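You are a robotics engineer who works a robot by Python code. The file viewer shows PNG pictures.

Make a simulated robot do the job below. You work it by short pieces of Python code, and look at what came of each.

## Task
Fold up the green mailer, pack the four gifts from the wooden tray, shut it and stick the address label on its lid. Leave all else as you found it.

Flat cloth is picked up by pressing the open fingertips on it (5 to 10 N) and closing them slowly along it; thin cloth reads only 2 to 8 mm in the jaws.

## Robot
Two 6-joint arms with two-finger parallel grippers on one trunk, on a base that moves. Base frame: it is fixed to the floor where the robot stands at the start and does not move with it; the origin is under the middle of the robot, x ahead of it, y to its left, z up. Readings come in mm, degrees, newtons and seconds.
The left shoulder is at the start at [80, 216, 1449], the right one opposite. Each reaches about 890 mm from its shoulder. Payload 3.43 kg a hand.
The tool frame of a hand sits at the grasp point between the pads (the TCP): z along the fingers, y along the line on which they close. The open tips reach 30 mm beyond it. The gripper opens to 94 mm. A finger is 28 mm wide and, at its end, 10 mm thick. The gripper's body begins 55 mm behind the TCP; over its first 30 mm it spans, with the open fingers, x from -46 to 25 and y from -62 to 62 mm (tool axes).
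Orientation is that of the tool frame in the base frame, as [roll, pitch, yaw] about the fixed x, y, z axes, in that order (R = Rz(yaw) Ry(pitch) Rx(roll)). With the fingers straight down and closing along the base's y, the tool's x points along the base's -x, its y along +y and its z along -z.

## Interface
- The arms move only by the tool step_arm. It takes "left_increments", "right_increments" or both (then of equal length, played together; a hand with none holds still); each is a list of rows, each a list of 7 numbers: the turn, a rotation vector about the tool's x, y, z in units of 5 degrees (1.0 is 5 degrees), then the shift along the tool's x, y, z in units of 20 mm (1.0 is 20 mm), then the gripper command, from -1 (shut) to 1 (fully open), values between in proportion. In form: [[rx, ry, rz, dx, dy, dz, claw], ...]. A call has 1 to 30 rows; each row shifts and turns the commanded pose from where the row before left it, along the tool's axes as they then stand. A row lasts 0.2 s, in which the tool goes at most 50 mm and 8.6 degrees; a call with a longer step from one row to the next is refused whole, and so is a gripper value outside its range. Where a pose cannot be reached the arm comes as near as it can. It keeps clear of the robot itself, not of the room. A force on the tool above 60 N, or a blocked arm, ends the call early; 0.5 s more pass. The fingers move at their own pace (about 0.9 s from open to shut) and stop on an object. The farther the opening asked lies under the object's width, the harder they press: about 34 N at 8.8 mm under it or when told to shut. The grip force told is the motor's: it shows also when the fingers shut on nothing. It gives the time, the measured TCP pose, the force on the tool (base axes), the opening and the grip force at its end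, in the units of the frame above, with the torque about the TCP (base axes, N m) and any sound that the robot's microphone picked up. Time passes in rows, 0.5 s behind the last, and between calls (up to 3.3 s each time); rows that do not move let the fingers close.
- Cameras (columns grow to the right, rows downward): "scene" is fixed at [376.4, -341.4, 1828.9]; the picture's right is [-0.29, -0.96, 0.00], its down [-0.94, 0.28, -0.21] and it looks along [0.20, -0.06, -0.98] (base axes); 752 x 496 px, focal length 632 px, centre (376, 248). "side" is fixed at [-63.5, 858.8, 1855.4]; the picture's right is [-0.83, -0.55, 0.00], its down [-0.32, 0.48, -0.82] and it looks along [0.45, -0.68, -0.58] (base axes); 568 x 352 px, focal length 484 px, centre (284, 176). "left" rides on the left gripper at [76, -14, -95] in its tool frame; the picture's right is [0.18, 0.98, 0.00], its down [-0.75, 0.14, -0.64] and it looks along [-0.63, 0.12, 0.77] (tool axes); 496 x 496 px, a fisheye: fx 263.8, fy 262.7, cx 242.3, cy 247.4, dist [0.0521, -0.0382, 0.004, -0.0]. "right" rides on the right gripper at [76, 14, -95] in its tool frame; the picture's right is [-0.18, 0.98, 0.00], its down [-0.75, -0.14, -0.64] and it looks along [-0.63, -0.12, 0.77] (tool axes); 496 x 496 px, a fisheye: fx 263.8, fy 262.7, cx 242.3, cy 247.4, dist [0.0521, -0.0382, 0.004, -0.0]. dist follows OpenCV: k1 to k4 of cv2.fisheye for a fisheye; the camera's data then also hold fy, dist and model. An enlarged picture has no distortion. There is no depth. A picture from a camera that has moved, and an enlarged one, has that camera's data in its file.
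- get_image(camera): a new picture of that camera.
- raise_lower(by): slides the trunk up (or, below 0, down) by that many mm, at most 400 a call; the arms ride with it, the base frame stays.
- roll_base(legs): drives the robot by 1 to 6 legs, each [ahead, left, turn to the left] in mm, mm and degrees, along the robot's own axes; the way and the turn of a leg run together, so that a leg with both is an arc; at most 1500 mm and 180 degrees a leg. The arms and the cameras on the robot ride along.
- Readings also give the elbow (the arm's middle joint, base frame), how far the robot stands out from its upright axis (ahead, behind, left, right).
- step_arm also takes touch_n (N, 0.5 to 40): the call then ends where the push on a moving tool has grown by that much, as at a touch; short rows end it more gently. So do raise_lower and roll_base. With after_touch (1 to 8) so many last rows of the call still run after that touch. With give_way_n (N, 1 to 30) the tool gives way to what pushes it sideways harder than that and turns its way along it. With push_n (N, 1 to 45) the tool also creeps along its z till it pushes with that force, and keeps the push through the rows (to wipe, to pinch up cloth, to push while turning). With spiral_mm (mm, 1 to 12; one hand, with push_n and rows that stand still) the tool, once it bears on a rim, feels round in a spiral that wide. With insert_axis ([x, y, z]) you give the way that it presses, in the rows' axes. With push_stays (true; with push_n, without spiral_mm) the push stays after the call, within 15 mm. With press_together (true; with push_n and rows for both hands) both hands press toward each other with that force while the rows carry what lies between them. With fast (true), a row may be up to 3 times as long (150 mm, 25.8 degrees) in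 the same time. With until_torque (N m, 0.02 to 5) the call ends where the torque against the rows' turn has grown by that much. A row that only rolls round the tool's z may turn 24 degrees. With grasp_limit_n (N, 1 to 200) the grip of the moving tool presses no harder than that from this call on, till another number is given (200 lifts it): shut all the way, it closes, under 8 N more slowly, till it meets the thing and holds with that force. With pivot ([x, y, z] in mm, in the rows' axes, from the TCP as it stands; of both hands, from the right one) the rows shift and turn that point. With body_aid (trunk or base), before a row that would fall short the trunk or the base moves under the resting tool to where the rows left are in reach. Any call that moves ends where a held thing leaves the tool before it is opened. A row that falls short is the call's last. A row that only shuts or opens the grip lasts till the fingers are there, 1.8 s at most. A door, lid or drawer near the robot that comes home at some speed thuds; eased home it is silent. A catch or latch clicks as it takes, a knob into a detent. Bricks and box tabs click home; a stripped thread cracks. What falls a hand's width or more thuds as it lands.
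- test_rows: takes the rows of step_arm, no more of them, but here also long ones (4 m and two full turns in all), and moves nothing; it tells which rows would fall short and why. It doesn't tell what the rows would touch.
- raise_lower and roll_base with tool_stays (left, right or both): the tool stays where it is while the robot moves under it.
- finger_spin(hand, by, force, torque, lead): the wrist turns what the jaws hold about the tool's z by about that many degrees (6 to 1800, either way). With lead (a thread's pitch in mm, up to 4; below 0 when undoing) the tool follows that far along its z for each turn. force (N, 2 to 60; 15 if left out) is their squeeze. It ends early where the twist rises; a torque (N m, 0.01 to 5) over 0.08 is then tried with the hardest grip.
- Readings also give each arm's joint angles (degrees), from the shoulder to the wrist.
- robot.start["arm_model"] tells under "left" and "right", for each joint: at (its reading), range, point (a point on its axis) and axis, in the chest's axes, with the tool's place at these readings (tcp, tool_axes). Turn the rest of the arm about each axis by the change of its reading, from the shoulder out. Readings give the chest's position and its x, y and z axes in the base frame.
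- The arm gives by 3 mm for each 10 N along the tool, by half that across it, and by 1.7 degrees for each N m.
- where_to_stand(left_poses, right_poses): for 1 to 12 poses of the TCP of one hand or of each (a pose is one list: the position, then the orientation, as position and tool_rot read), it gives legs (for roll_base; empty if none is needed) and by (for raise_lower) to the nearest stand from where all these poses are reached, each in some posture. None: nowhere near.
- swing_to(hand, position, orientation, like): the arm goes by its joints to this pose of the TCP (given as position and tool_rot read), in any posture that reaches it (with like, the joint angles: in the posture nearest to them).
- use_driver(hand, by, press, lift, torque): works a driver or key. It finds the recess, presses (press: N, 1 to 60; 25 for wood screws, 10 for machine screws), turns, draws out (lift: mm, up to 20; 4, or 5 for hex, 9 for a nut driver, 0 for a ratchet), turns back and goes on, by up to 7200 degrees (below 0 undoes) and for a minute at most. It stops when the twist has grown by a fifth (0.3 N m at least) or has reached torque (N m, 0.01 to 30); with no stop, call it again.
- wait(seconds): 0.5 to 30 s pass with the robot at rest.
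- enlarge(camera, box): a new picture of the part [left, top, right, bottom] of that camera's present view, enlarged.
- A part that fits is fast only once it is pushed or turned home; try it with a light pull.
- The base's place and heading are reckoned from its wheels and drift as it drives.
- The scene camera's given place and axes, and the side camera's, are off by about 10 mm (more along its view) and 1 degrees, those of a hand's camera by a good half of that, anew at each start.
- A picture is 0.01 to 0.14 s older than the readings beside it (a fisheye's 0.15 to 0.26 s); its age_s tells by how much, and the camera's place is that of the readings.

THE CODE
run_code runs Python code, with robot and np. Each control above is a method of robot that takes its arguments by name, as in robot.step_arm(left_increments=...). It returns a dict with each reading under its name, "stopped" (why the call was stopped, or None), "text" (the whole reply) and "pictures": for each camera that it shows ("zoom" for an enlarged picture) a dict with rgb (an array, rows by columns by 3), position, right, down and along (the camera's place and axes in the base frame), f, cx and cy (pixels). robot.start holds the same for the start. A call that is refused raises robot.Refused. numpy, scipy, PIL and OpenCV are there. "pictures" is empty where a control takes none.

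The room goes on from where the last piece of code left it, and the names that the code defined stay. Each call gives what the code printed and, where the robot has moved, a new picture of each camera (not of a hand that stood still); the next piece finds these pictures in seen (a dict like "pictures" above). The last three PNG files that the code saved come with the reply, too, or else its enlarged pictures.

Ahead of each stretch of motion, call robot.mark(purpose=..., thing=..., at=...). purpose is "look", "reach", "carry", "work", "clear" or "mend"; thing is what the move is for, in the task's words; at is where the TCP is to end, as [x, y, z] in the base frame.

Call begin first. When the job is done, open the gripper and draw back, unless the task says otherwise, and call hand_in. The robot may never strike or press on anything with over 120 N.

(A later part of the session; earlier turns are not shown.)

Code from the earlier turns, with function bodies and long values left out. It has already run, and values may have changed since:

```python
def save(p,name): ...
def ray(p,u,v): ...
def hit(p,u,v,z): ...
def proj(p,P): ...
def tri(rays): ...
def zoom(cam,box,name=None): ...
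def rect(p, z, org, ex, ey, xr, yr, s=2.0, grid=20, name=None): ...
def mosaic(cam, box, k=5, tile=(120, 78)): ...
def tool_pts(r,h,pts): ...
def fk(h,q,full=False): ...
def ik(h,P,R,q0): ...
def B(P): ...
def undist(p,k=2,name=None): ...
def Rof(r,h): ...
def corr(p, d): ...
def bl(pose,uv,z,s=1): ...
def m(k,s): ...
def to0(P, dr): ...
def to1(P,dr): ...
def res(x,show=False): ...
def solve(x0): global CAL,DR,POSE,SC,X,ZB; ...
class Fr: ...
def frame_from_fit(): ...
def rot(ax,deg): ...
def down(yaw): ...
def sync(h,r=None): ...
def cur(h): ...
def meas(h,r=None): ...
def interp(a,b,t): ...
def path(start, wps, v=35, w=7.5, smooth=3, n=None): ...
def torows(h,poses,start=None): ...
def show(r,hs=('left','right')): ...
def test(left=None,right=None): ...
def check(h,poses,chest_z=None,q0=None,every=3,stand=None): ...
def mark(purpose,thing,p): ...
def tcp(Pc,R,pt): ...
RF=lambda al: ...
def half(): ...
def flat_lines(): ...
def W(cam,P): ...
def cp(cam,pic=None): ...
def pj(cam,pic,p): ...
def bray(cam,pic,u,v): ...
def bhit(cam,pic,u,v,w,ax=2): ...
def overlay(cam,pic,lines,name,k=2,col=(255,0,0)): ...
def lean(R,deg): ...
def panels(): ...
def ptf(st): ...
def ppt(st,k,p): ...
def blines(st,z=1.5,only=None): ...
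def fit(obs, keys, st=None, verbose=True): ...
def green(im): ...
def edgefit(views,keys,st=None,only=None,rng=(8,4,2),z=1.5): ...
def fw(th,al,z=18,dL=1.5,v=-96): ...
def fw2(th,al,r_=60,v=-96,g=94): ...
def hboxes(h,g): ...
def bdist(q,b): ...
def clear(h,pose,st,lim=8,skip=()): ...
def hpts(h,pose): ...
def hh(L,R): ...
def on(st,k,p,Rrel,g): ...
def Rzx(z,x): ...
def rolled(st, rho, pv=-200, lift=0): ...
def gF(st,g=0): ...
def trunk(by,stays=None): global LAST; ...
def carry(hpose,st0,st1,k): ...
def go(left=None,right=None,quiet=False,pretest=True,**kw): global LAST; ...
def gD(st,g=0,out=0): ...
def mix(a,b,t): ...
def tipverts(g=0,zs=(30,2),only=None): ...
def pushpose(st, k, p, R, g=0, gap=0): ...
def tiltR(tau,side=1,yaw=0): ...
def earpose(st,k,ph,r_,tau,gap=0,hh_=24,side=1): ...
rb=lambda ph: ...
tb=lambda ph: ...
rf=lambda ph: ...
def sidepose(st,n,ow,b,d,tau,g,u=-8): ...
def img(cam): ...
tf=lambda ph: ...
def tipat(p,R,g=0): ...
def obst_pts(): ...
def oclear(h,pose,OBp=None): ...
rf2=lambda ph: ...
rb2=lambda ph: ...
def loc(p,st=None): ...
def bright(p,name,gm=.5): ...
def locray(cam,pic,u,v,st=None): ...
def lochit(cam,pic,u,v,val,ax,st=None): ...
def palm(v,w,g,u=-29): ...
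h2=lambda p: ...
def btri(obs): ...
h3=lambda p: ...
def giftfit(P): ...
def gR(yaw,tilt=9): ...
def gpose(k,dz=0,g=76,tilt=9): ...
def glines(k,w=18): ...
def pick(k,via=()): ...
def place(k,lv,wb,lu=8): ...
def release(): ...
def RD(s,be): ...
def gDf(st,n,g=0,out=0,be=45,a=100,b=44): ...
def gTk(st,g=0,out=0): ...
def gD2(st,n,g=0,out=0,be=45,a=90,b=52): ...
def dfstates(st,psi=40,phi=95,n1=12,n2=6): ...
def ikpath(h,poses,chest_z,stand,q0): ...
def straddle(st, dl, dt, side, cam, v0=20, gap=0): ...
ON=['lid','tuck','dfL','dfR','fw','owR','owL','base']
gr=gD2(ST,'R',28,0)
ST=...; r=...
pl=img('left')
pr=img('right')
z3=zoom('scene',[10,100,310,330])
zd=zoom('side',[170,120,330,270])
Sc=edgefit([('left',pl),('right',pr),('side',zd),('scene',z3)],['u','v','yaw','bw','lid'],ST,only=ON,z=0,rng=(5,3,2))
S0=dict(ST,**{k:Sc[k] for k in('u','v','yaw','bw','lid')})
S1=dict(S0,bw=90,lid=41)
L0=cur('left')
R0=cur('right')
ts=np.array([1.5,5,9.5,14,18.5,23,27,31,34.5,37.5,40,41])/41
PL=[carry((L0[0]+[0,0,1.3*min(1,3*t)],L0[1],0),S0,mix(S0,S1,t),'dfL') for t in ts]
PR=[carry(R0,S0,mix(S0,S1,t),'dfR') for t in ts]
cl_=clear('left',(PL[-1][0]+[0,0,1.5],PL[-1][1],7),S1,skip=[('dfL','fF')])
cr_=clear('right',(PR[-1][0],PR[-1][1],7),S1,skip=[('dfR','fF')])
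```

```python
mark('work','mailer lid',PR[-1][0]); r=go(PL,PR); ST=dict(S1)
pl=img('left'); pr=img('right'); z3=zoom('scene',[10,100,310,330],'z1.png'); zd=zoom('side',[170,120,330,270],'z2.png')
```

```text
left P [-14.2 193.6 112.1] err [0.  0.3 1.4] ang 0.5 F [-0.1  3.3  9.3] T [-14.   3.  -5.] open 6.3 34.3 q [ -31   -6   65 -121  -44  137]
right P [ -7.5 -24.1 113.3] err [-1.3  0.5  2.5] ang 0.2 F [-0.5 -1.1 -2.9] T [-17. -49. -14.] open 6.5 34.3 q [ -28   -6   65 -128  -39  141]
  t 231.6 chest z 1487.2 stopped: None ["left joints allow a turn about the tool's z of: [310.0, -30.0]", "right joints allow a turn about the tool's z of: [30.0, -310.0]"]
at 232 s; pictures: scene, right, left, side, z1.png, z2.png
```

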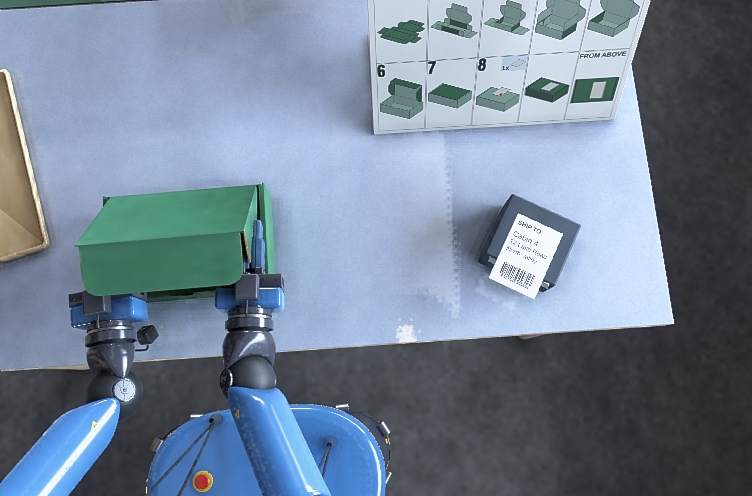

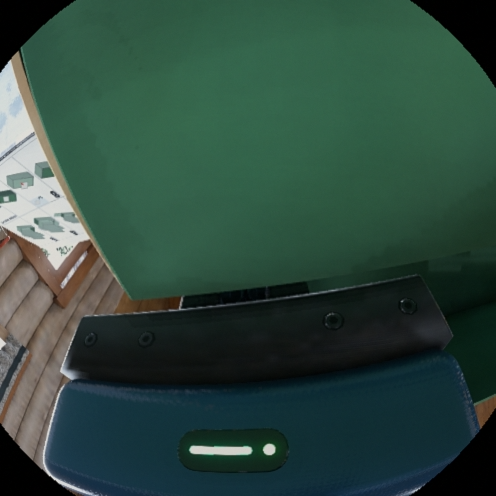

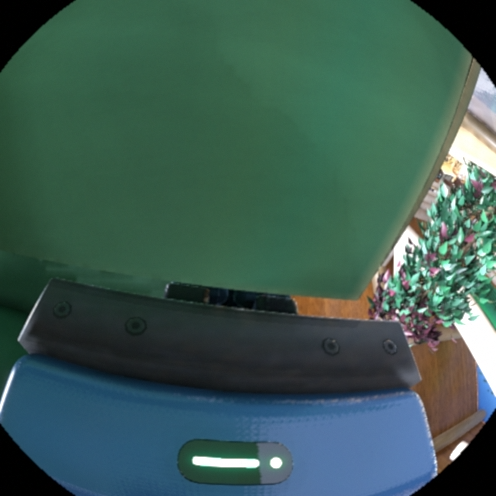

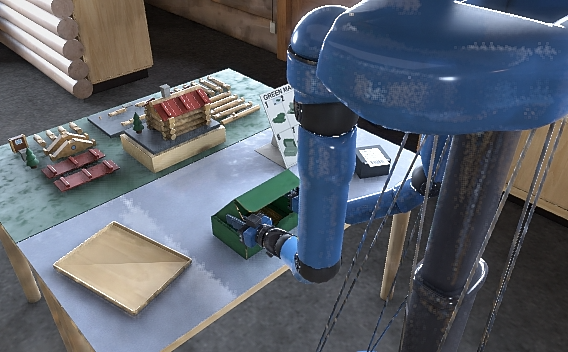

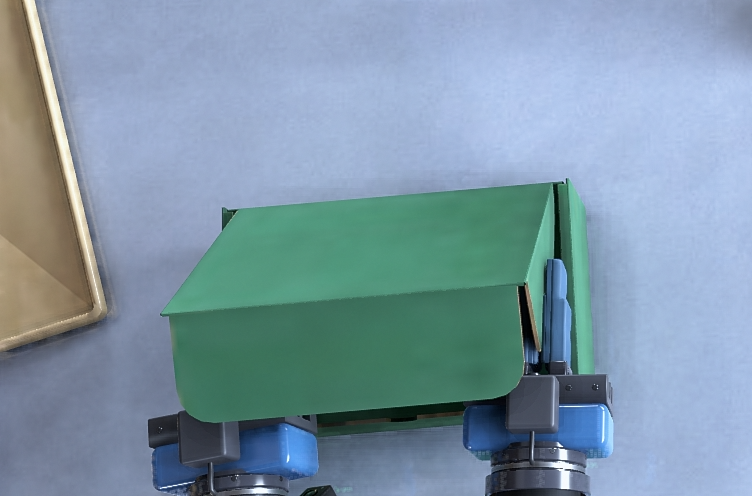

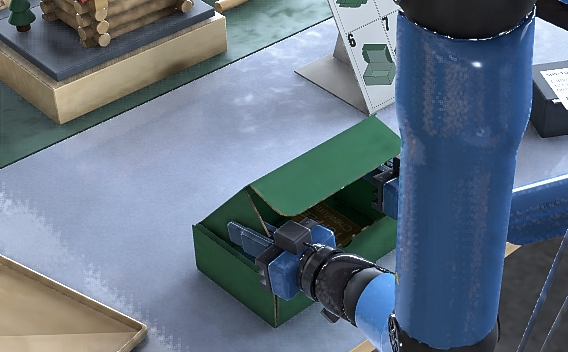

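```python
Sc=edgefit([('side',zd),('scene',z3)],['u','v','yaw','bw','lid','tuck'],ST,only=ON,z=-.5,rng=(6,3,2))
overlay('side',zd,blines(Sc,z=0,only=['lid','tuck','dfL','bw','owL','fw','spL']),'o1.png',k=2); overlay('scene',z3,blines(Sc,z=0,only=['lid','tuck','dfR','bw','owR','owL','fw','spR']),'o2.png',k=2)
ST.update({k:Sc[k] for k in('u','v','yaw','bw','lid','tuck')})
Lm=meas('left'); L0=(Lm[0],Lm[1],0); Sx=dict(ST,dfL=88.5)
sh=np.array([0,5.,1.5])
a=(L0[0]+sh*.4,L0[1],16); b=(L0[0]+sh,L0[1],30); c=(b[0]-72*L0[1][:,2]+[0,5,2],L0[1],30)
gs=straddle(dict(ST,tuck=ST['tuck']+1),36,50,15,-1,v0=15,gap=1.0); g1=(gs[0]-45*gs[1][:,2],gs[1],gs[2])
Rm1=Rzx([.9,-.25,-.4],[-.4,-.3,-.85]); Rm2=Rzx([.3,-.45,-.85],[-.6,-.7,.2])
PL=[a,b]+path(b,[c+(24,),(np.array([-125,222,170.]),Rm1,45),(np.array([-85,175,258.]),Rm2,gs[2]),g1],v=36,w=8,smooth=3)
print(len(PL),gs[0],gs[2],[(i,clear('left',p,Sx,lim=8)) for i,p in enumerate(PL) if i>0 and clear('left',p,Sx,lim=8)],min(hh(p,cur('right')) for p in PL))
check('left',PL,every=2); test(PL,None)
```

```text
{'u': 14.11, 'v': 87.32, 'yaw': 1.22, 'bw': 92.3, 'lid': 39.07, 'tuck': 63.51} n 358 med 0.27
27 [-18.   95.9 210.7] 75.7665042282433 [(1, ['dfL/f+ 8', 'dfL/F+ 7']), (2, ['dfL/f+ 8', 'dfL/F+ 8']), (9, ['tuck/f- 8'])] 99
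0 [-14. 196. 113.] q [ -30.   -6.   65. -122.  -44.  138.] e 0 elbow [-434.  302.  323.] wrist [-218.  174.  126.]
2 [-22. 198. 114.] q [ -31.   -8.   67. -121.  -44.  137.] e 0 elbow [-442.  306.  323.] wrist [-225.  177.  127.]
4 [-61. 197. 118.] q [ -37.  -13.   72. -115.  -49.  133.] e 0 elbow [-468.  327.  326.] wrist [-265.  175.  131.]
6 [-95. 202. 132.] q [ -37.  -22.   85. -108.  -41.  128.] e 0 elbow [-510.  360.  337.] wrist [-297.  196.  164.]
8 [-114.  215.  156.] q [-24. -31. 102. -86. -14. 108.] e 0 elbow [-572.  362.  356.] wrist [-306.  245.  222.]
10 [-121.  217.  179.] q [-14. -33. 113.   4. -18.  24.] e 0 elbow [-593.  340.  363.] wrist [-295.  266.  274.]
12 [-112.  207.  198.] q [-14. -30. 121.   6. -39.  35.] e 0 elbow [-575.  335.  354.] wrist [-266.  259.  323.]
14 [-104.  197.  217.] q [-12. -24. 125.  10. -59.  44.] e 0 elbow [-542.  324.  341.] wrist [-231.  256.  366.]
16 [-95. 187. 236.] q [-10. -17. 126.  16. -77.  54.] e 0 elbow [-499.  311.  329.] wrist [-192.  259.  402.]
18 [-85. 175. 253.] q [ -8.  -9. 124.  21. -91.  66.] e 0 elbow [-450.  303.  324.] wrist [-151.  260.  427.]
20 [-66. 158. 257.] q [ -11.   -0.  119.   20. -101.   82.] e 0 elbow [-398.  293.  325.] wrist [-106.  235.  442.]
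22 [-44. 138. 255.] q [ -15.    9.  109.   18. -109.   97.] e 0 elbow [-344.  277.  335.] wrist [-55. 202. 450.]
24 [-21. 118. 254.] q [ -16.   17.   97.   18. -114.  111.] e 0 elbow [-294.  259.  353.] wrist [ -2. 174. 450.]
26 [-10. 108. 253.] q [ -17.   22.   90.   20. -115.  117.] e 3 elbow [-272.  252.  364.] wrist [ 24. 162. 446.]
27 rows; left hand would fall short: row 10 (row 10: the arm can't take that pose from this posture; short by 4.0 mm and 2.0 degrees; no clear posture reaches the last pose from here; it does with the base 71.0 mm ahead and 71.0 to the left; it does with the tool turned by [-2.0, -14.0, 4.0] degrees about the base axes; with body_aid the robot looks for a place from which the rows are in reach)
at 232 s; pictures: scene, side, o1.png, o2.png
```

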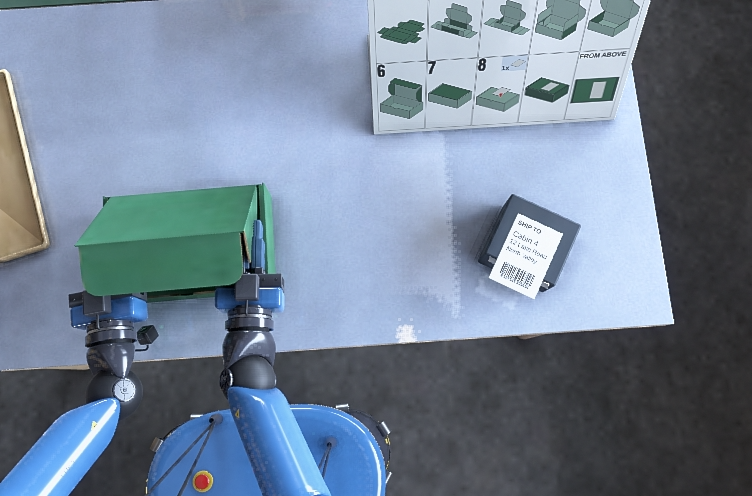

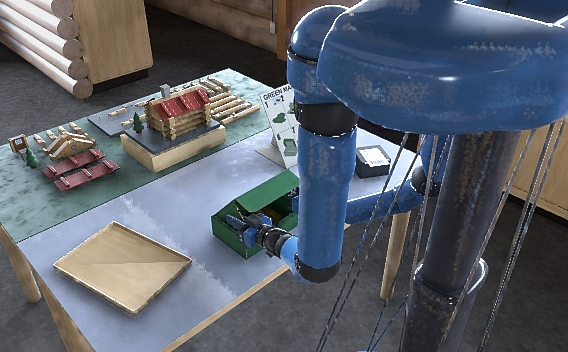

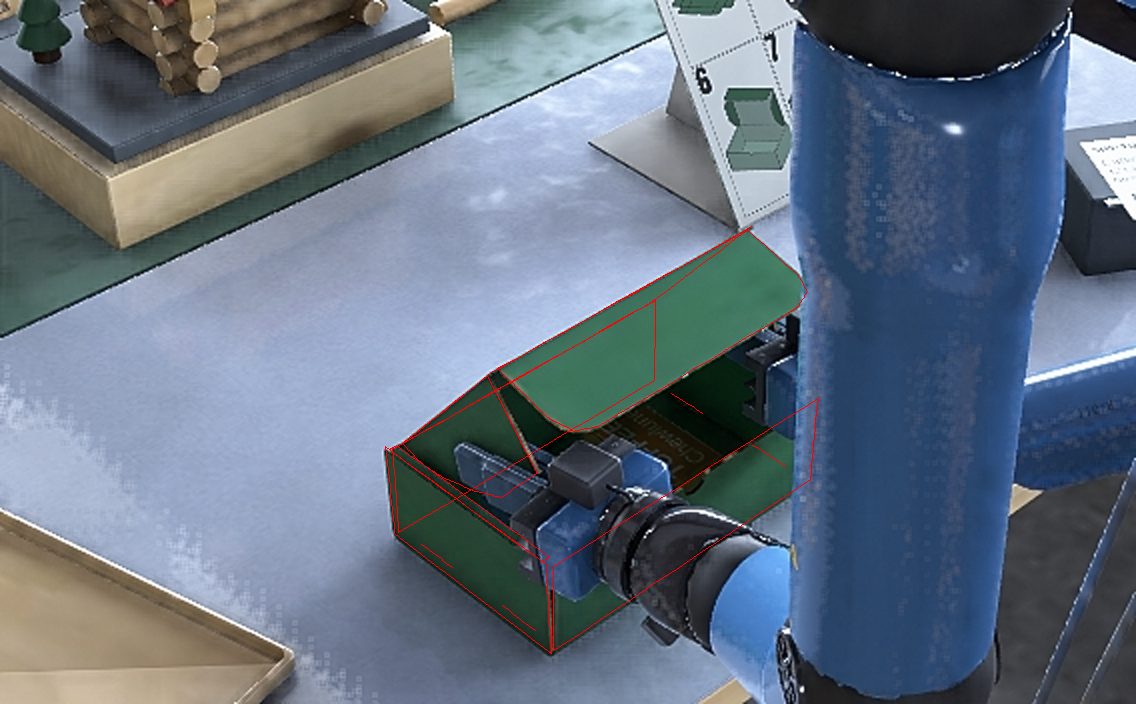

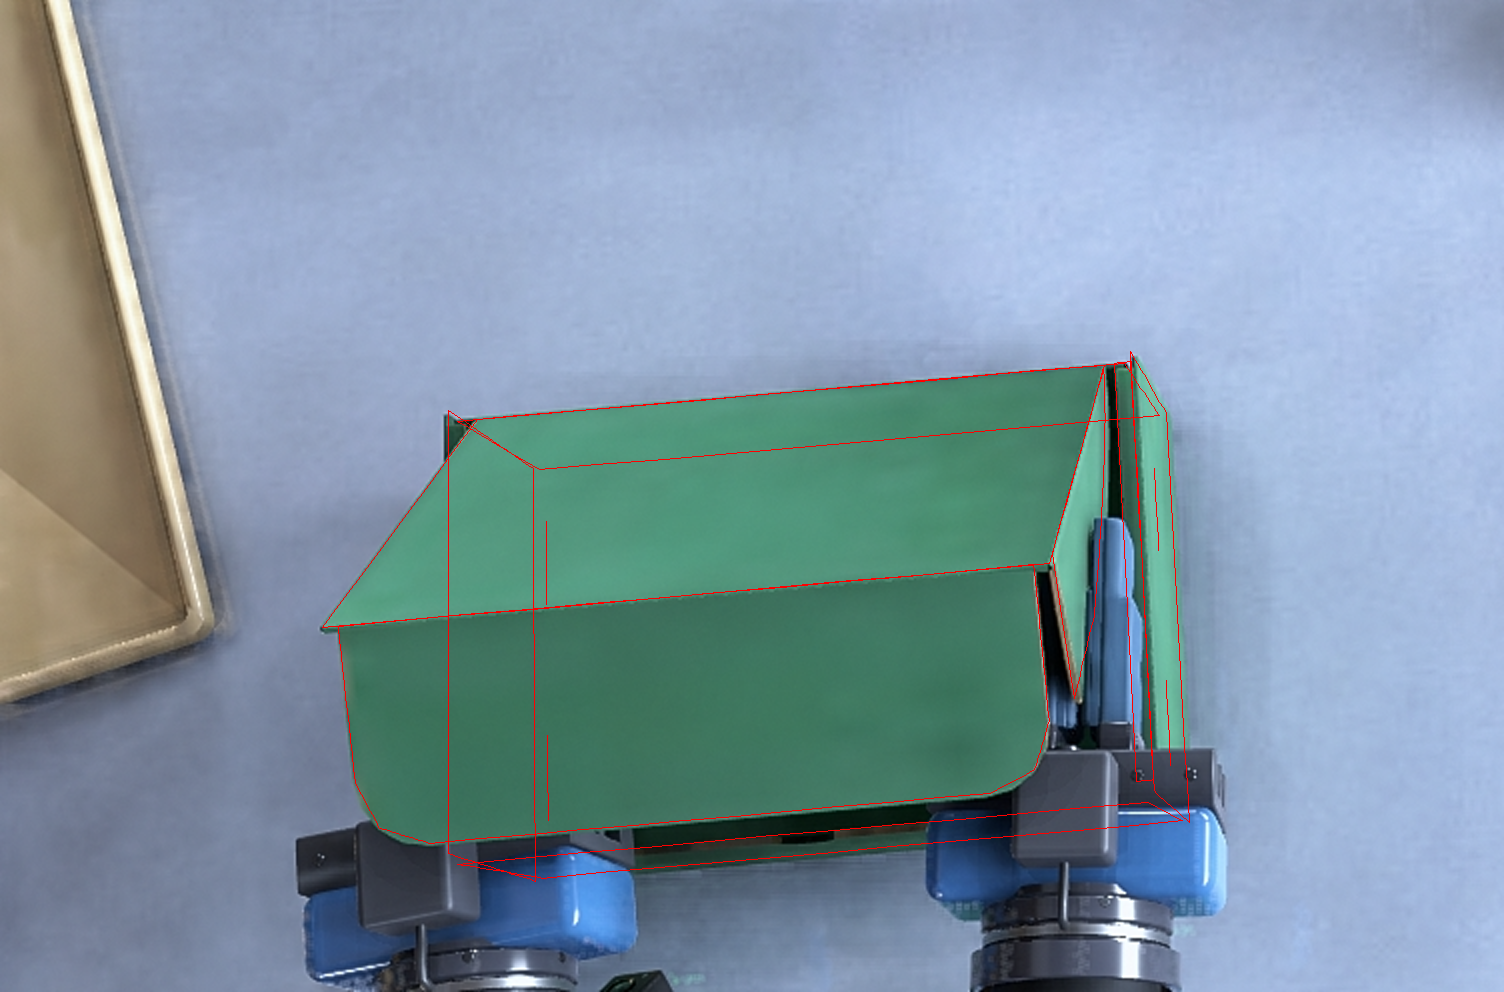

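```python
SIDE=20; DL,DT=34,49
gs=straddle(dict(ST,tuck=ST['tuck']+1.5),DL,DT,SIDE,-1,v0=15,gap=1.0); g1=(gs[0]-30*gs[1][:,2]+[-6,0,0],rot('v',-4)@gs[1],gs[2])
Rm1=Rzx([.88,.12,-.45],[-.42,-.2,-.85]); Rm2=Rzx([.45,-.1,-.88],[-.7,-.55,-.25])
PL=[a,b]+path(b,[c+(24,),(np.array([-122,225,165.]),Rm1,45),(np.array([-100,200,240.]),Rm2,gs[2]),g1],v=36,w=7.5,smooth=3)
print(len(PL),gs[0],gs[2],[(i,clear('left',p,Sx,lim=8)) for i,p in enumerate(PL) if i>0 and clear('left',p,Sx,lim=8)],min(hh(p,cur('right')) for p in PL))
check('left',PL+[gs],every=2); test(PL+[gs],None)
```

```text
26 [-18.7  98.7 211.8] 73.13021598824943 [(1, ['dfL/f+ 8', 'dfL/F+ 7']), (2, ['dfL/f+ 8', 'dfL/F+ 8']), (9, ['tuck/f- 6']), (10, ['tuck/f- -0']), (11, ['tuck/f- 1'])] 98
0 [-14. 196. 113.] q [ -30.   -6.   65. -122.  -44.  138.] e 0 elbow [-434.  302.  323.] wrist [-218.  174.  126.]
2 [-22. 198. 114.] q [ -31.   -8.   67. -121.  -44.  137.] e 0 elbow [-442.  306.  323.] wrist [-225.  177.  127.]
4 [-61. 197. 118.] q [ -37.  -13.   72. -115.  -49.  133.] e 0 elbow [-468.  327.  326.] wrist [-264.  175.  131.]
6 [-96. 205. 133.] q [-41. -21.  86. -98. -48. 119.] e 0 elbow [-502.  362.  335.] wrist [-296.  181.  171.]
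8 [-115.  219.  160.] q [-39. -27. 105. -67. -45.  91.] e 0 elbow [-537.  384.  349.] wrist [-300.  195.  245.]
10 [-116.  218.  186.] q [-33. -27. 117. -40. -52.  69.] e 0 elbow [-544.  373.  348.] wrist [-278.  200.  310.]
12 [-109.  210.  210.] q [-26. -23. 124. -20. -66.  57.] e 0 elbow [-528.  348.  339.] wrist [-242.  206.  366.]
14 [-101.  201.  232.] q [-20. -16. 127.  -7. -82.  55.] e 0 elbow [-492.  322.  329.] wrist [-202.  214.  410.]
16 [-87. 185. 240.] q [-19.  -8. 124.  -1. -94.  64.] e 0 elbow [-446.  305.  323.] wrist [-161.  206.  430.]
18 [-70. 166. 240.] q [ -19.   -1.  118.    3. -102.   77.] e 0 elbow [-401.  290.  325.] wrist [-118.  193.  437.]
20 [-54. 147. 240.] q [ -18.    6.  111.    8. -107.   90.] e 0 elbow [-363.  277.  331.] wrist [-77. 184. 440.]
22 [-37. 128. 240.] q [ -17.   11.  103.   15. -109.  103.] e 0 elbow [-329.  269.  340.] wrist [-38. 180. 438.]
24 [-23. 112. 240.] q [ -16.   15.   96.   21. -110.  114.] e 0 elbow [-304.  264.  348.] wrist [ -8. 180. 433.]
26 [-19.  99. 212.] q [ -16.   18.   87.   23. -107.  116.] e 0 elbow [-291.  259.  354.] wrist [ 13. 170. 402.]
27 rows; every row is in reach
at 232 s; pictures: scene, side
```

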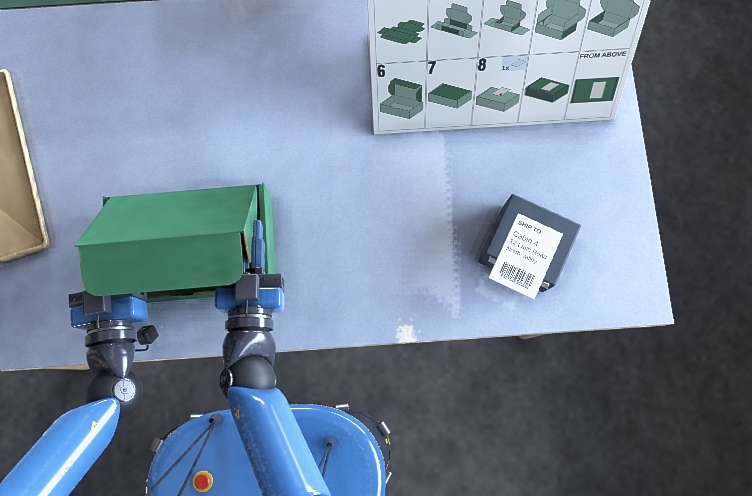

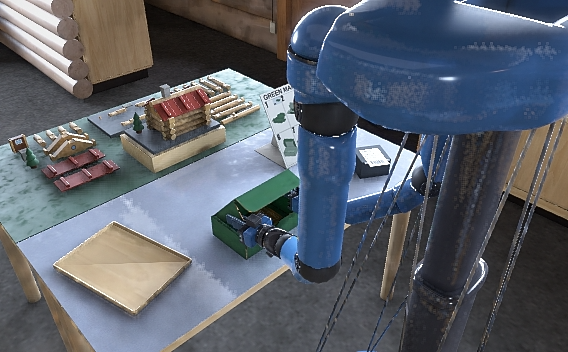

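```python
PL=[a,b]+path(b,[c+(24,),(np.array([-130,238,165.]),Rm1,28),(np.array([-108,215,243.]),Rm2,52),(g1[0]+[-28,35,6],interp((0,Rm2,0),g1,.68)[1],gs[2]),g1],v=36,w=7.5,smooth=3)
# keep gripper orders in steps of 3 mm or more
def gsteps(P,g0):
    out=[];g=g0
    for i,p in enumerate(P):
        if abs(p[2]-g)>=4: 
            g=p[2]
            if abs(P[-1][2]-g)<4: g=P[-1][2]
        out.append((p[0],p[1],g))
    return out
PL=gsteps(PL,0)
bad=[(i,clear('left',p,Sx,lim=7)) for i,p in enumerate(PL) if i>0 and clear('left',p,Sx,lim=6.5)]
print(len(PL),bad,[round(p[2]) for p in PL])
if not bad:
    mark('reach','mailer lid',g1[0]); r=go(PL,None)
    pl=img('left'); z3=zoom('scene',[10,100,310,330]); zd=zoom('side',[170,120,330,270])
    Sc=edgefit([('left',pl),('side',zd),('scene',z3)],['u','v','yaw','bw','lid','tuck'],Sx,only=ON,z=-.5,rng=(6,3,2))
    overlay('side',zd,blines(Sc,z=0,only=['lid','tuck','dfL','bw','owL','fw','spL']),'o1.png',k=2); overlay('left',pl,blines(Sc,z=0,only=['lid','tuck','fw']),'o2.png',k=2)
```

```text
26 [] [16, 30, 30, 30, 30, 30, 30, 30, 30, 30, 35, 35, 42, 42, 50, 50, 57, 57, 64, 64, 73, 73, 73, 73, 73, 73]
left P [-20.1 109.1 239.3] err [-0.  -0.  -0.3] ang 0.3 F [ 0.1  0.  -0.4] T [ 2. -4.  0.] open 73.2 0.1 q [ -16   16   96   22 -109  116]
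right P [ -7.  -24.  113.3] err [-0.8  0.6  2.5] ang 0.4 F [ 0.9 -1.3  1.9] T [-13. -12.  -6.] open 6.5 34.3 q [ -28   -6   65 -128  -39  141]
  t 237.3 chest z 1487.2 stopped: None ["left joints allow a turn about the tool's z of: [280.0, -50.0]"]
{'u': 13.77, 'v': 86.89, 'yaw': 1.19, 'bw': 92.37, 'lid': 39.14, 'tuck': 62.09} n 347 med 0.46
at 237 s; pictures: scene, left, side, o1.png, o2.png
```

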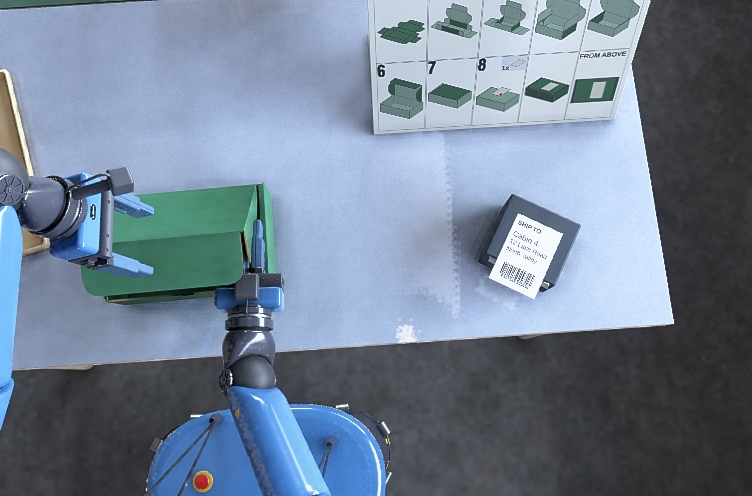

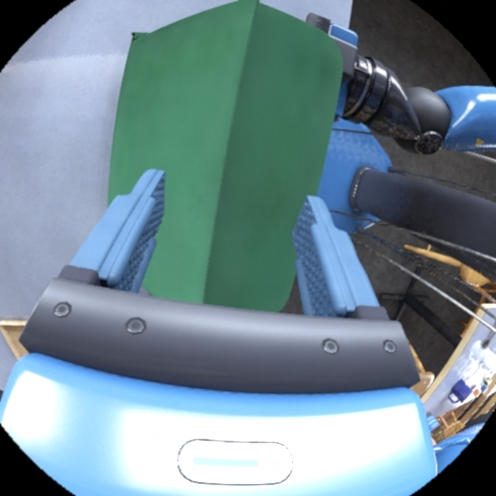

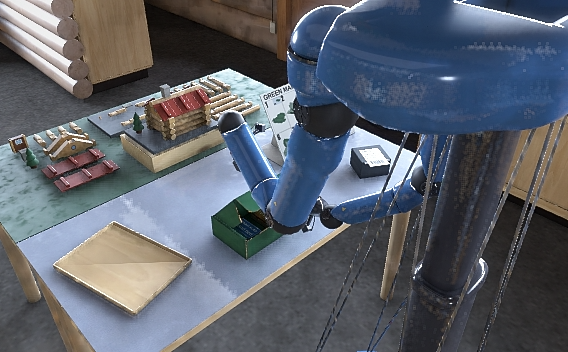

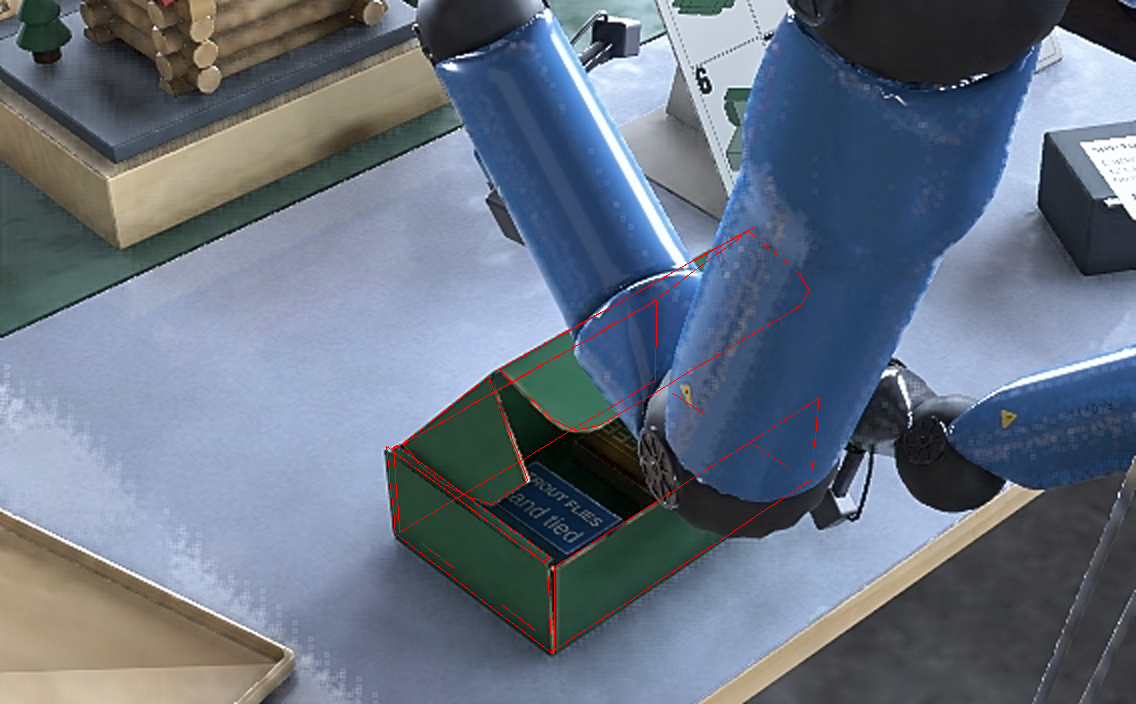

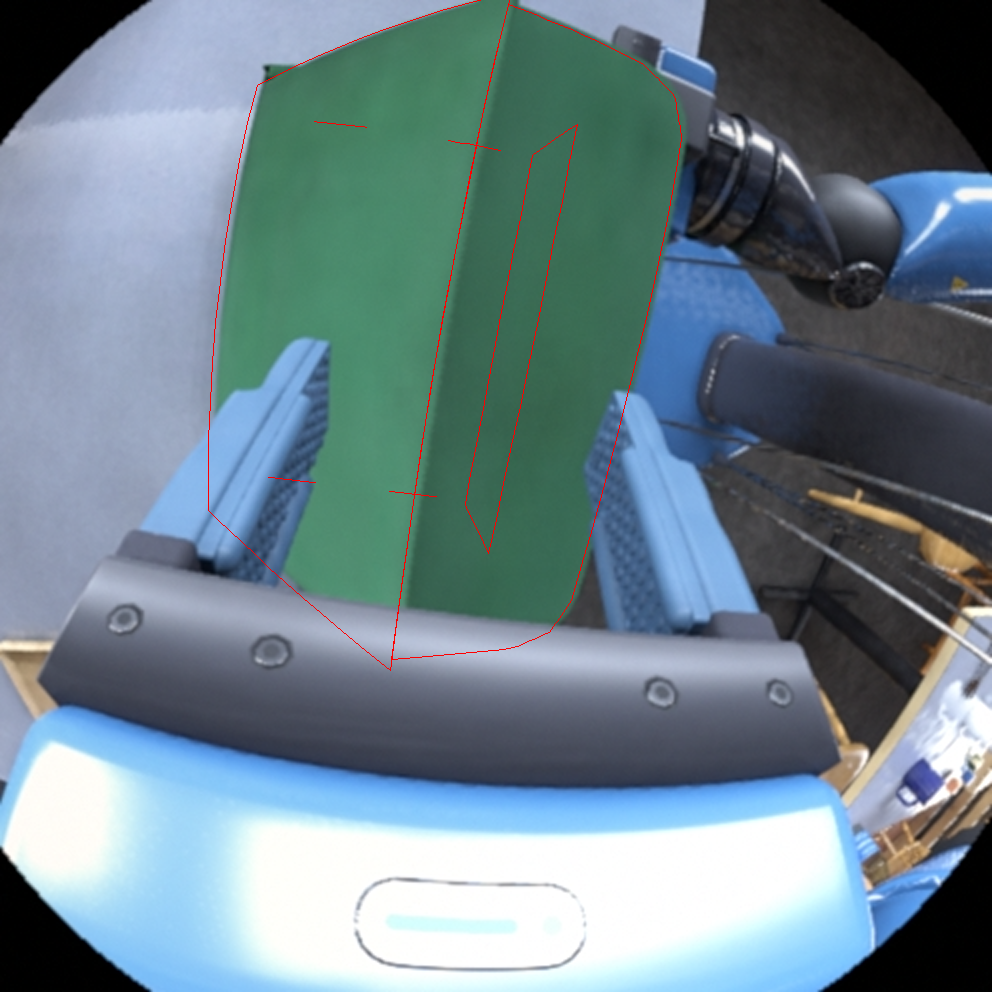

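```python
Sd=edgefit([('left',pl)],['u'],Sc,only=['lid','tuck'],z=-.5,rng=(5,3,2))
ST.update(Sc); ST['u']=(Sd['u']*2+Sc['u'])/3; ST['tuck']=63; print(ST['u'])
gs=straddle(dict(ST,tuck=64.5),DL,DT,SIDE,-1,v0=15,gap=0); print(gs[2],cur('left')[2]); G0=cur('left')[2]
gs=(gs[0],gs[1],G0)
PL=[interp(cur('left'),gs,t) for t in(.35,.7,.86)]
mark('reach','mailer lid',gs[0]); r=go(PL,None,quiet=True)
r=go([interp(PL[-1],gs,.5),gs,(gs[0]+1.5*gs[1][:,2],gs[1],G0)],None,touch_n=2.5)
print('depth',(meas('left')[0]-gs[0])@gs[1])
```

```text
{'u': 10.78} n 69 med 0.53
11.776486237588577
72.24105072901912 73.13021598824943
left P [-22.5 100.7 210.3] err [-0.7  2.9  0.8] ang 0.3 F [ 0.1 -0.9  0.9] T [-2. -2. -1.] open 73.3 0.5 q [ -16   17   88   23 -107  116]
right P [ -7.1 -24.1 113.1] err [-0.9  0.6  2.3] ang 0.4 F [-0.8  0.   1.3] T [-13. -21.   0.] open 6.5 34.1 q [ -28   -6   65 -128  -40  141]
  t 239.3 chest z 1486.5 stopped: None ["left joints allow a turn about the tool's z of: [280.0, -50.0]"]
depth [-2.6  0.7 -0.1]
at 239 s; pictures: scene, left, side
```

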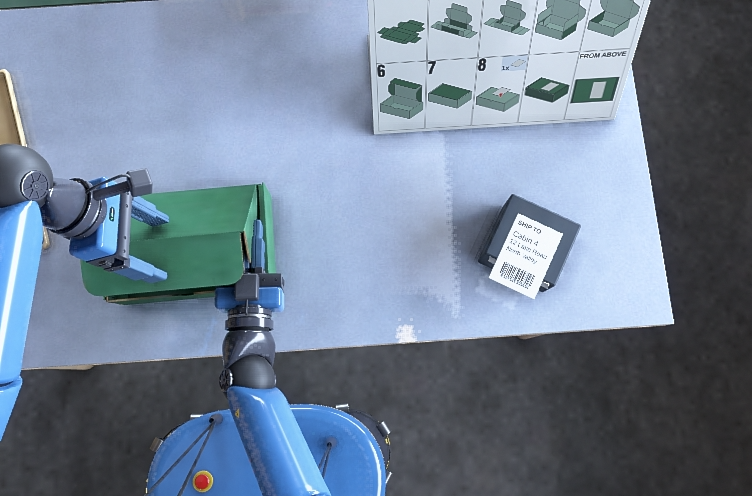

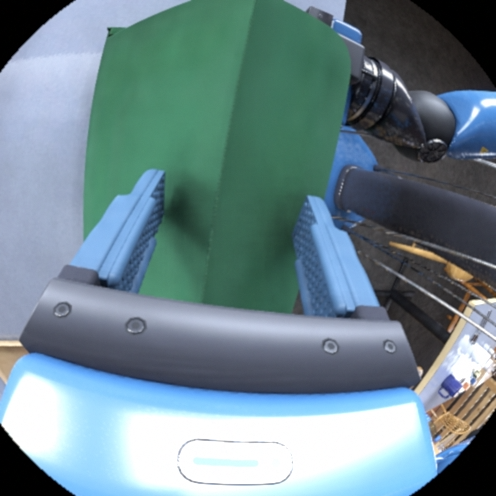

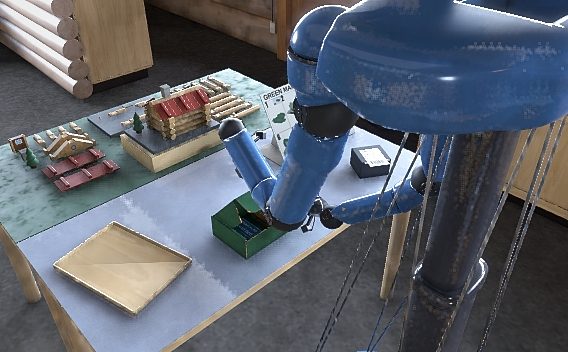

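```python
Rm=meas('right'); R0=(Rm[0],Rm[1],0); Sx=dict(ST,dfL=88.5,dfR=88.5,tuck=66)
sh=np.array([0,-5.5,0.5])
a=(R0[0]+sh*.4,R0[1],16); b=(R0[0]+sh,R0[1],30); c=(b[0]-72*R0[1][:,2]+[0,-6,2],R0[1],30)
e=(np.array([-118,-125,135.]),rot('w',-22)@rot('v',14)@R0[1],30)
PR=[a,b]+path(b,[c+(24,),e],v=34,w=7,smooth=3)
bad=[(i,clear('right',p,Sx,lim=7)) for i,p in enumerate(PR) if i>0 and clear('right',p,Sx,lim=5)]
print(len(PR),bad); check('right',PR,every=3); test(None,PR)
if not bad:
    mark('clear','mailer right dust flap',e[0]); r=go(None,PR)
    pl=img('left'); pr=img('right'); z3=zoom('scene',[10,100,310,330]); zd=zoom('side',[170,120,330,270])
    Sc=edgefit([('left',pl),('right',pr),('side',zd),('scene',z3)],['u','v','yaw','bw','lid','tuck','fw'],Sx,only=ON,z=-.5,rng=(6,3,2))
    overlay('scene',z3,blines(Sc,z=0,only=['lid','tuck','dfR','bw','owR','fw','spR']),'o1.png',k=1); overlay('right',pr,blines(Sc,z=0,only=['lid','tuck','fw','dfR','owR']),'o2.png',k=2)
```

```text
11 [(5, ['dfR/f+ 2'])]
0 [ -7. -26. 113.] q [ -27.   -7.   65. -128.  -39.  141.] e 0 elbow [-436. -134.  323.] wrist [-212.  -18.  126.]
3 [-30. -31. 116.] q [ -29.  -10.   69. -126.  -40.  140.] e 0 elbow [-456. -146.  324.] wrist [-234.  -22.  129.]
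6 [-87. -54. 124.] q [ -36.  -19.   81. -109.  -47.  127.] e 0 elbow [-500. -182.  333.] wrist [-289.  -28.  149.]
9 [-115. -117.  134.] q [-34. -25.  94. -85. -53. 108.] e 0 elbow [-531. -198.  343.] wrist [-296.  -42.  192.]
10 [-118. -125.  135.] q [-33. -26.  95. -83. -54. 106.] e 0 elbow [-534. -199.  344.] wrist [-296.  -44.  197.]
11 rows; every row is in reach
at 239 s; pictures: scene, side
```

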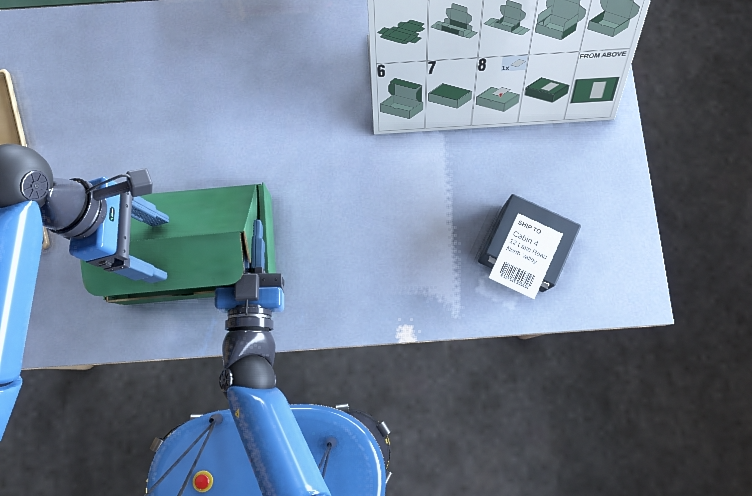

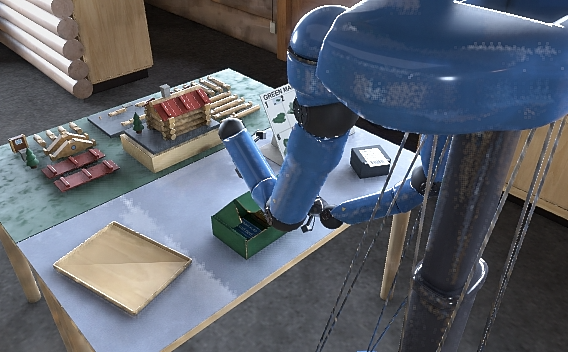

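```python
c=(b[0]-92*R0[1][:,2]+[0,-4,3],R0[1],30)
e=(np.array([-125,-120,135.]),rot('w',-6)@rot('v',10)@R0[1],30)
PR=[a,b]+path(b,[c+(26,),e],v=34,w=7,smooth=3)
bad=[(i,clear('right',p,Sx,lim=7)) for i,p in enumerate(PR) if i>0 and clear('right',p,Sx,lim=5)]
print(len(PR),bad)
if not bad:
    mark('clear','mailer right dust flap',e[0]); r=go(None,PR)
    pl=img('left'); pr=img('right'); z3=zoom('scene',[10,100,310,330]); zd=zoom('side',[170,120,330,270])
    Sc=edgefit([('left',pl),('right',pr),('side',zd),('scene',z3)],['u','v','yaw','bw','lid','tuck','fw'],Sx,only=ON,z=-.5,rng=(6,3,2))
    overlay('scene',z3,blines(Sc,z=0,only=['lid','tuck','dfR','bw','owR','fw','spR']),'o1.png',k=1); overlay('right',pr,blines(Sc,z=0,only=['lid','tuck','fw','dfR','owR']),'o2.png',k=2)
```

```text
11 []
left P [-22.9 101.1 209.8] err [-1.1  3.3  0.3] ang 0.4 F [0.8 0.3 0.6] T [2. 4. 0.] open 73.3 0.1 q [ -16   17   88   23 -107  116]
right P [-125.8 -120.4  136.1] err [-0.8 -0.4  1.1] ang 0.4 F [ 0.1  0.2 -0.2] T [ 1. -1. -1.] open 30.6 0.1 q [ -21  -31   94 -109  -30  123]
  t 241.9 chest z 1486.5 stopped: None ["right joints allow a turn about the tool's z of: [50.0, -290.0]"]
{'u': 13.34, 'v': 85.5, 'yaw': 0.66, 'bw': 93.23, 'lid': 38.17, 'tuck': 65.79, 'fw': 89.08} n 371 med 0.45
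at 242 s; pictures: scene, right, side, o1.png, o2.png
```

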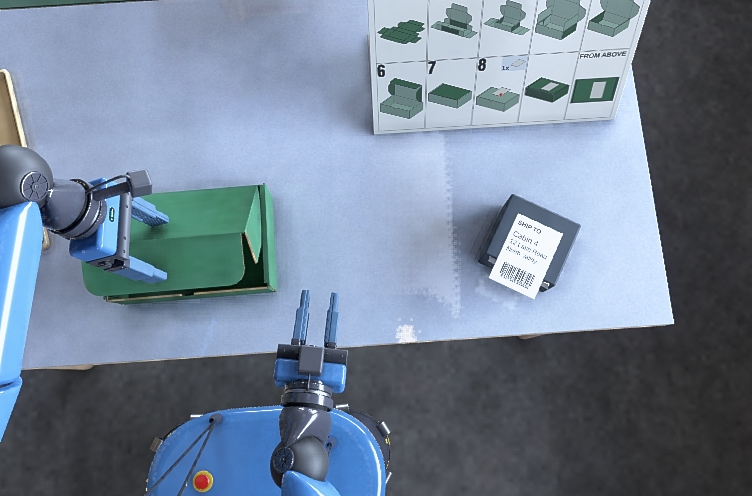

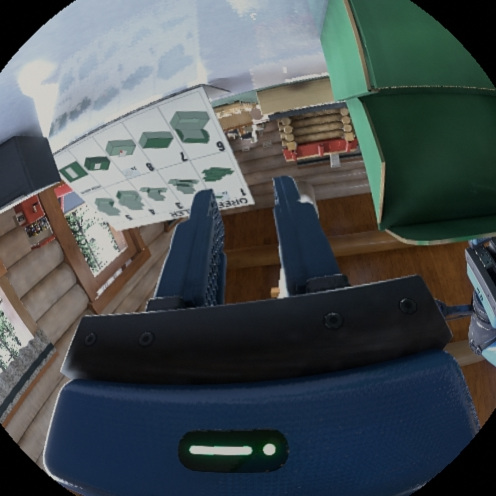

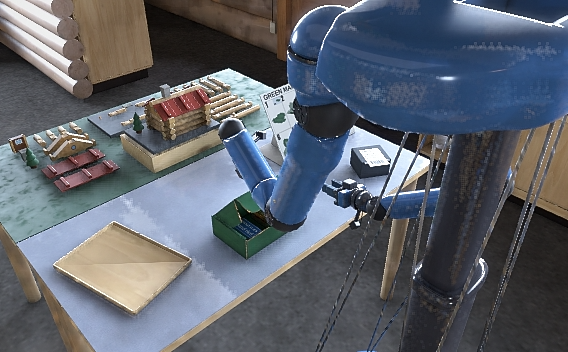

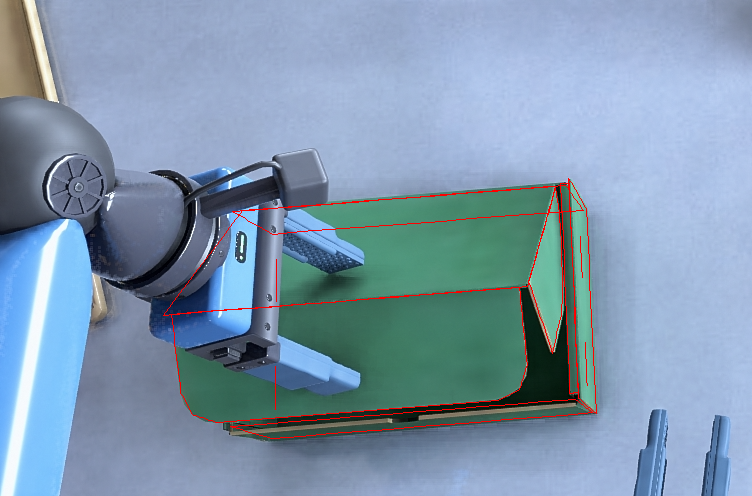

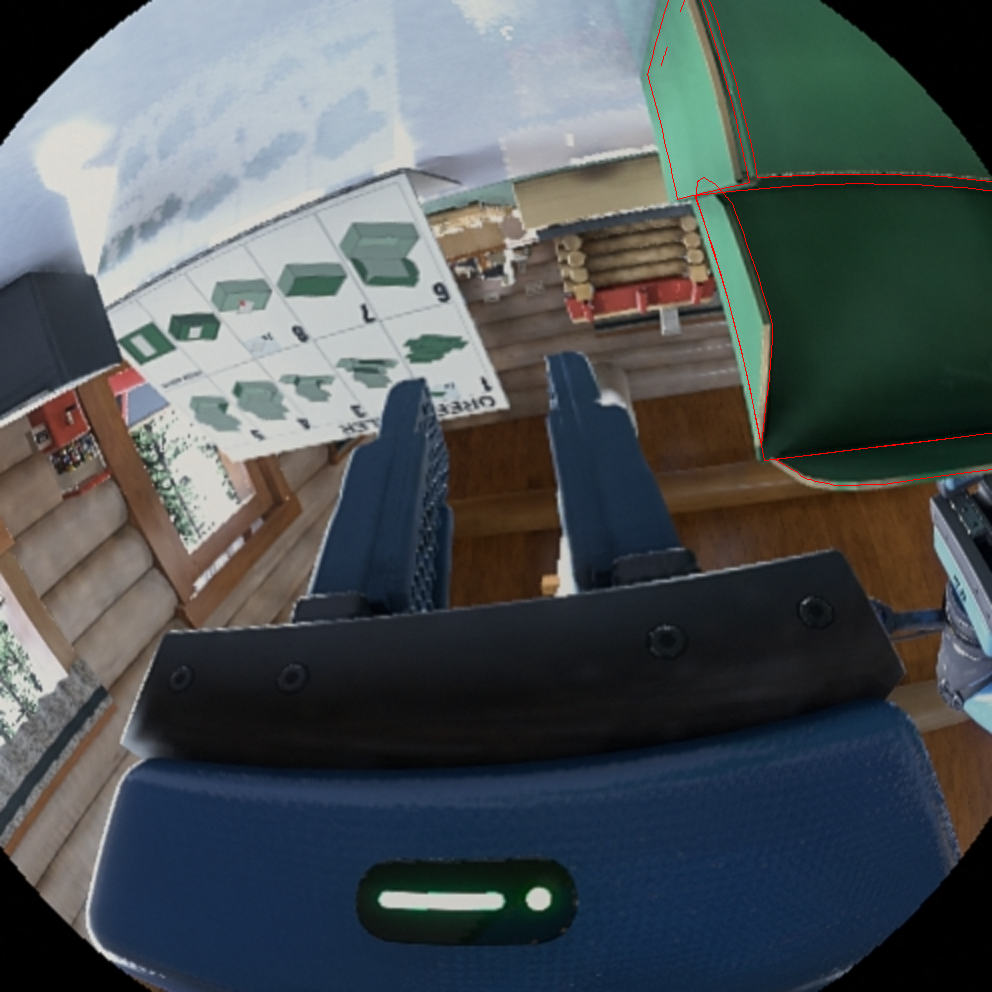

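```python
ST.update(u=12.2,v=85.6,yaw=0.7,bw=92.5,lid=38.8,tuck=66,fw=87.5,dfL=88.5,dfR=88.5)
V0=16; GAP=-1.2
def sd(st,side=None): return straddle(st,DL,DT,SIDE if side is None else side,-1,v0=V0,gap=GAP)
ths=[69,74,78.5,83,87,91,95.5,100,104,108]; lids=np.linspace(39.8,52.5,10)
SS=[dict(ST,tuck=t,lid=l) for t,l in zip(ths,lids)]
PP_=[sd(s) for s in SS]
PL=[(p[0],p[1],PP_[i|1][2]) for i,p in enumerate(PP_)]
print([round(p[2],1) for p in PL],cur('left')[0],PL[0][0],ppt(SS[-1],'tuck',[387.2,0,-1.5]),ppt(SS[-1],'fw',[-158,0,1.5]))
mark('work','mailer tuck flap',PL[-1][0]); r=go(PL,None); ST=dict(SS[-1])
pl=img('left'); pr=img('right'); z3=zoom('scene',[60,150,310,330]); zd=zoom('side',[190,160,310,270])
Sc=edgefit([('left',pl),('right',pr),('side',zd),('scene',z3)],['u','v','yaw','bw','lid','tuck'],ST,only=ON,z=-.5,rng=(6,3,2))
LN=['lid','tuck','dfR','dfL','owR','owL','fw']
overlay('side',zd,blines(Sc,z=0,only=LN),'o1.png',k=2); overlay('right',pr,blines(Sc,z=0,only=LN),'o2.png',k=2); overlay('left',pl,blines(Sc,z=0,only=LN),'o3.png',k=2)
```

```text
[np.float64(67.3), np.float64(67.3), np.float64(63.3), np.float64(63.3), np.float64(59.6), np.float64(59.6), np.float64(55.0), np.float64(55.0), np.float64(50.7), np.float64(50.7)] [-21.8  97.8 209.5] [-24.4  98.3 206.8] [-61.8  84.7 101.5] [-70.7  84.6  78.4]
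left P [-52.7  99.7 164.4] err [-1.8  1.8  0.7] ang 0.3 F [-2.   0.3  1.7] T [6. 5. 3.] open 50.8 0.0 q [-25  -8 106   6 -60 109]
right P [-126.3 -119.7  136. ] err [-1.3  0.3  1. ] ang 0.3 F [ 0.3  0.2 -0.3] T [-1.  1.  1.] open 30.6 0.0 q [ -21  -31   95 -108  -30  122]
  t 244.4 chest z 1487.3 stopped: None ["left joints allow a turn about the tool's z of: [280.0, -60.0]"]
{'u': 28.34, 'v': 81.9, 'yaw': -2.06, 'bw': 90.61, 'lid': 58.35, 'tuck': 85.8} n 449 med 0.57
at 244 s; pictures: scene, left, side, o1.png, o2.png, o3.png
```

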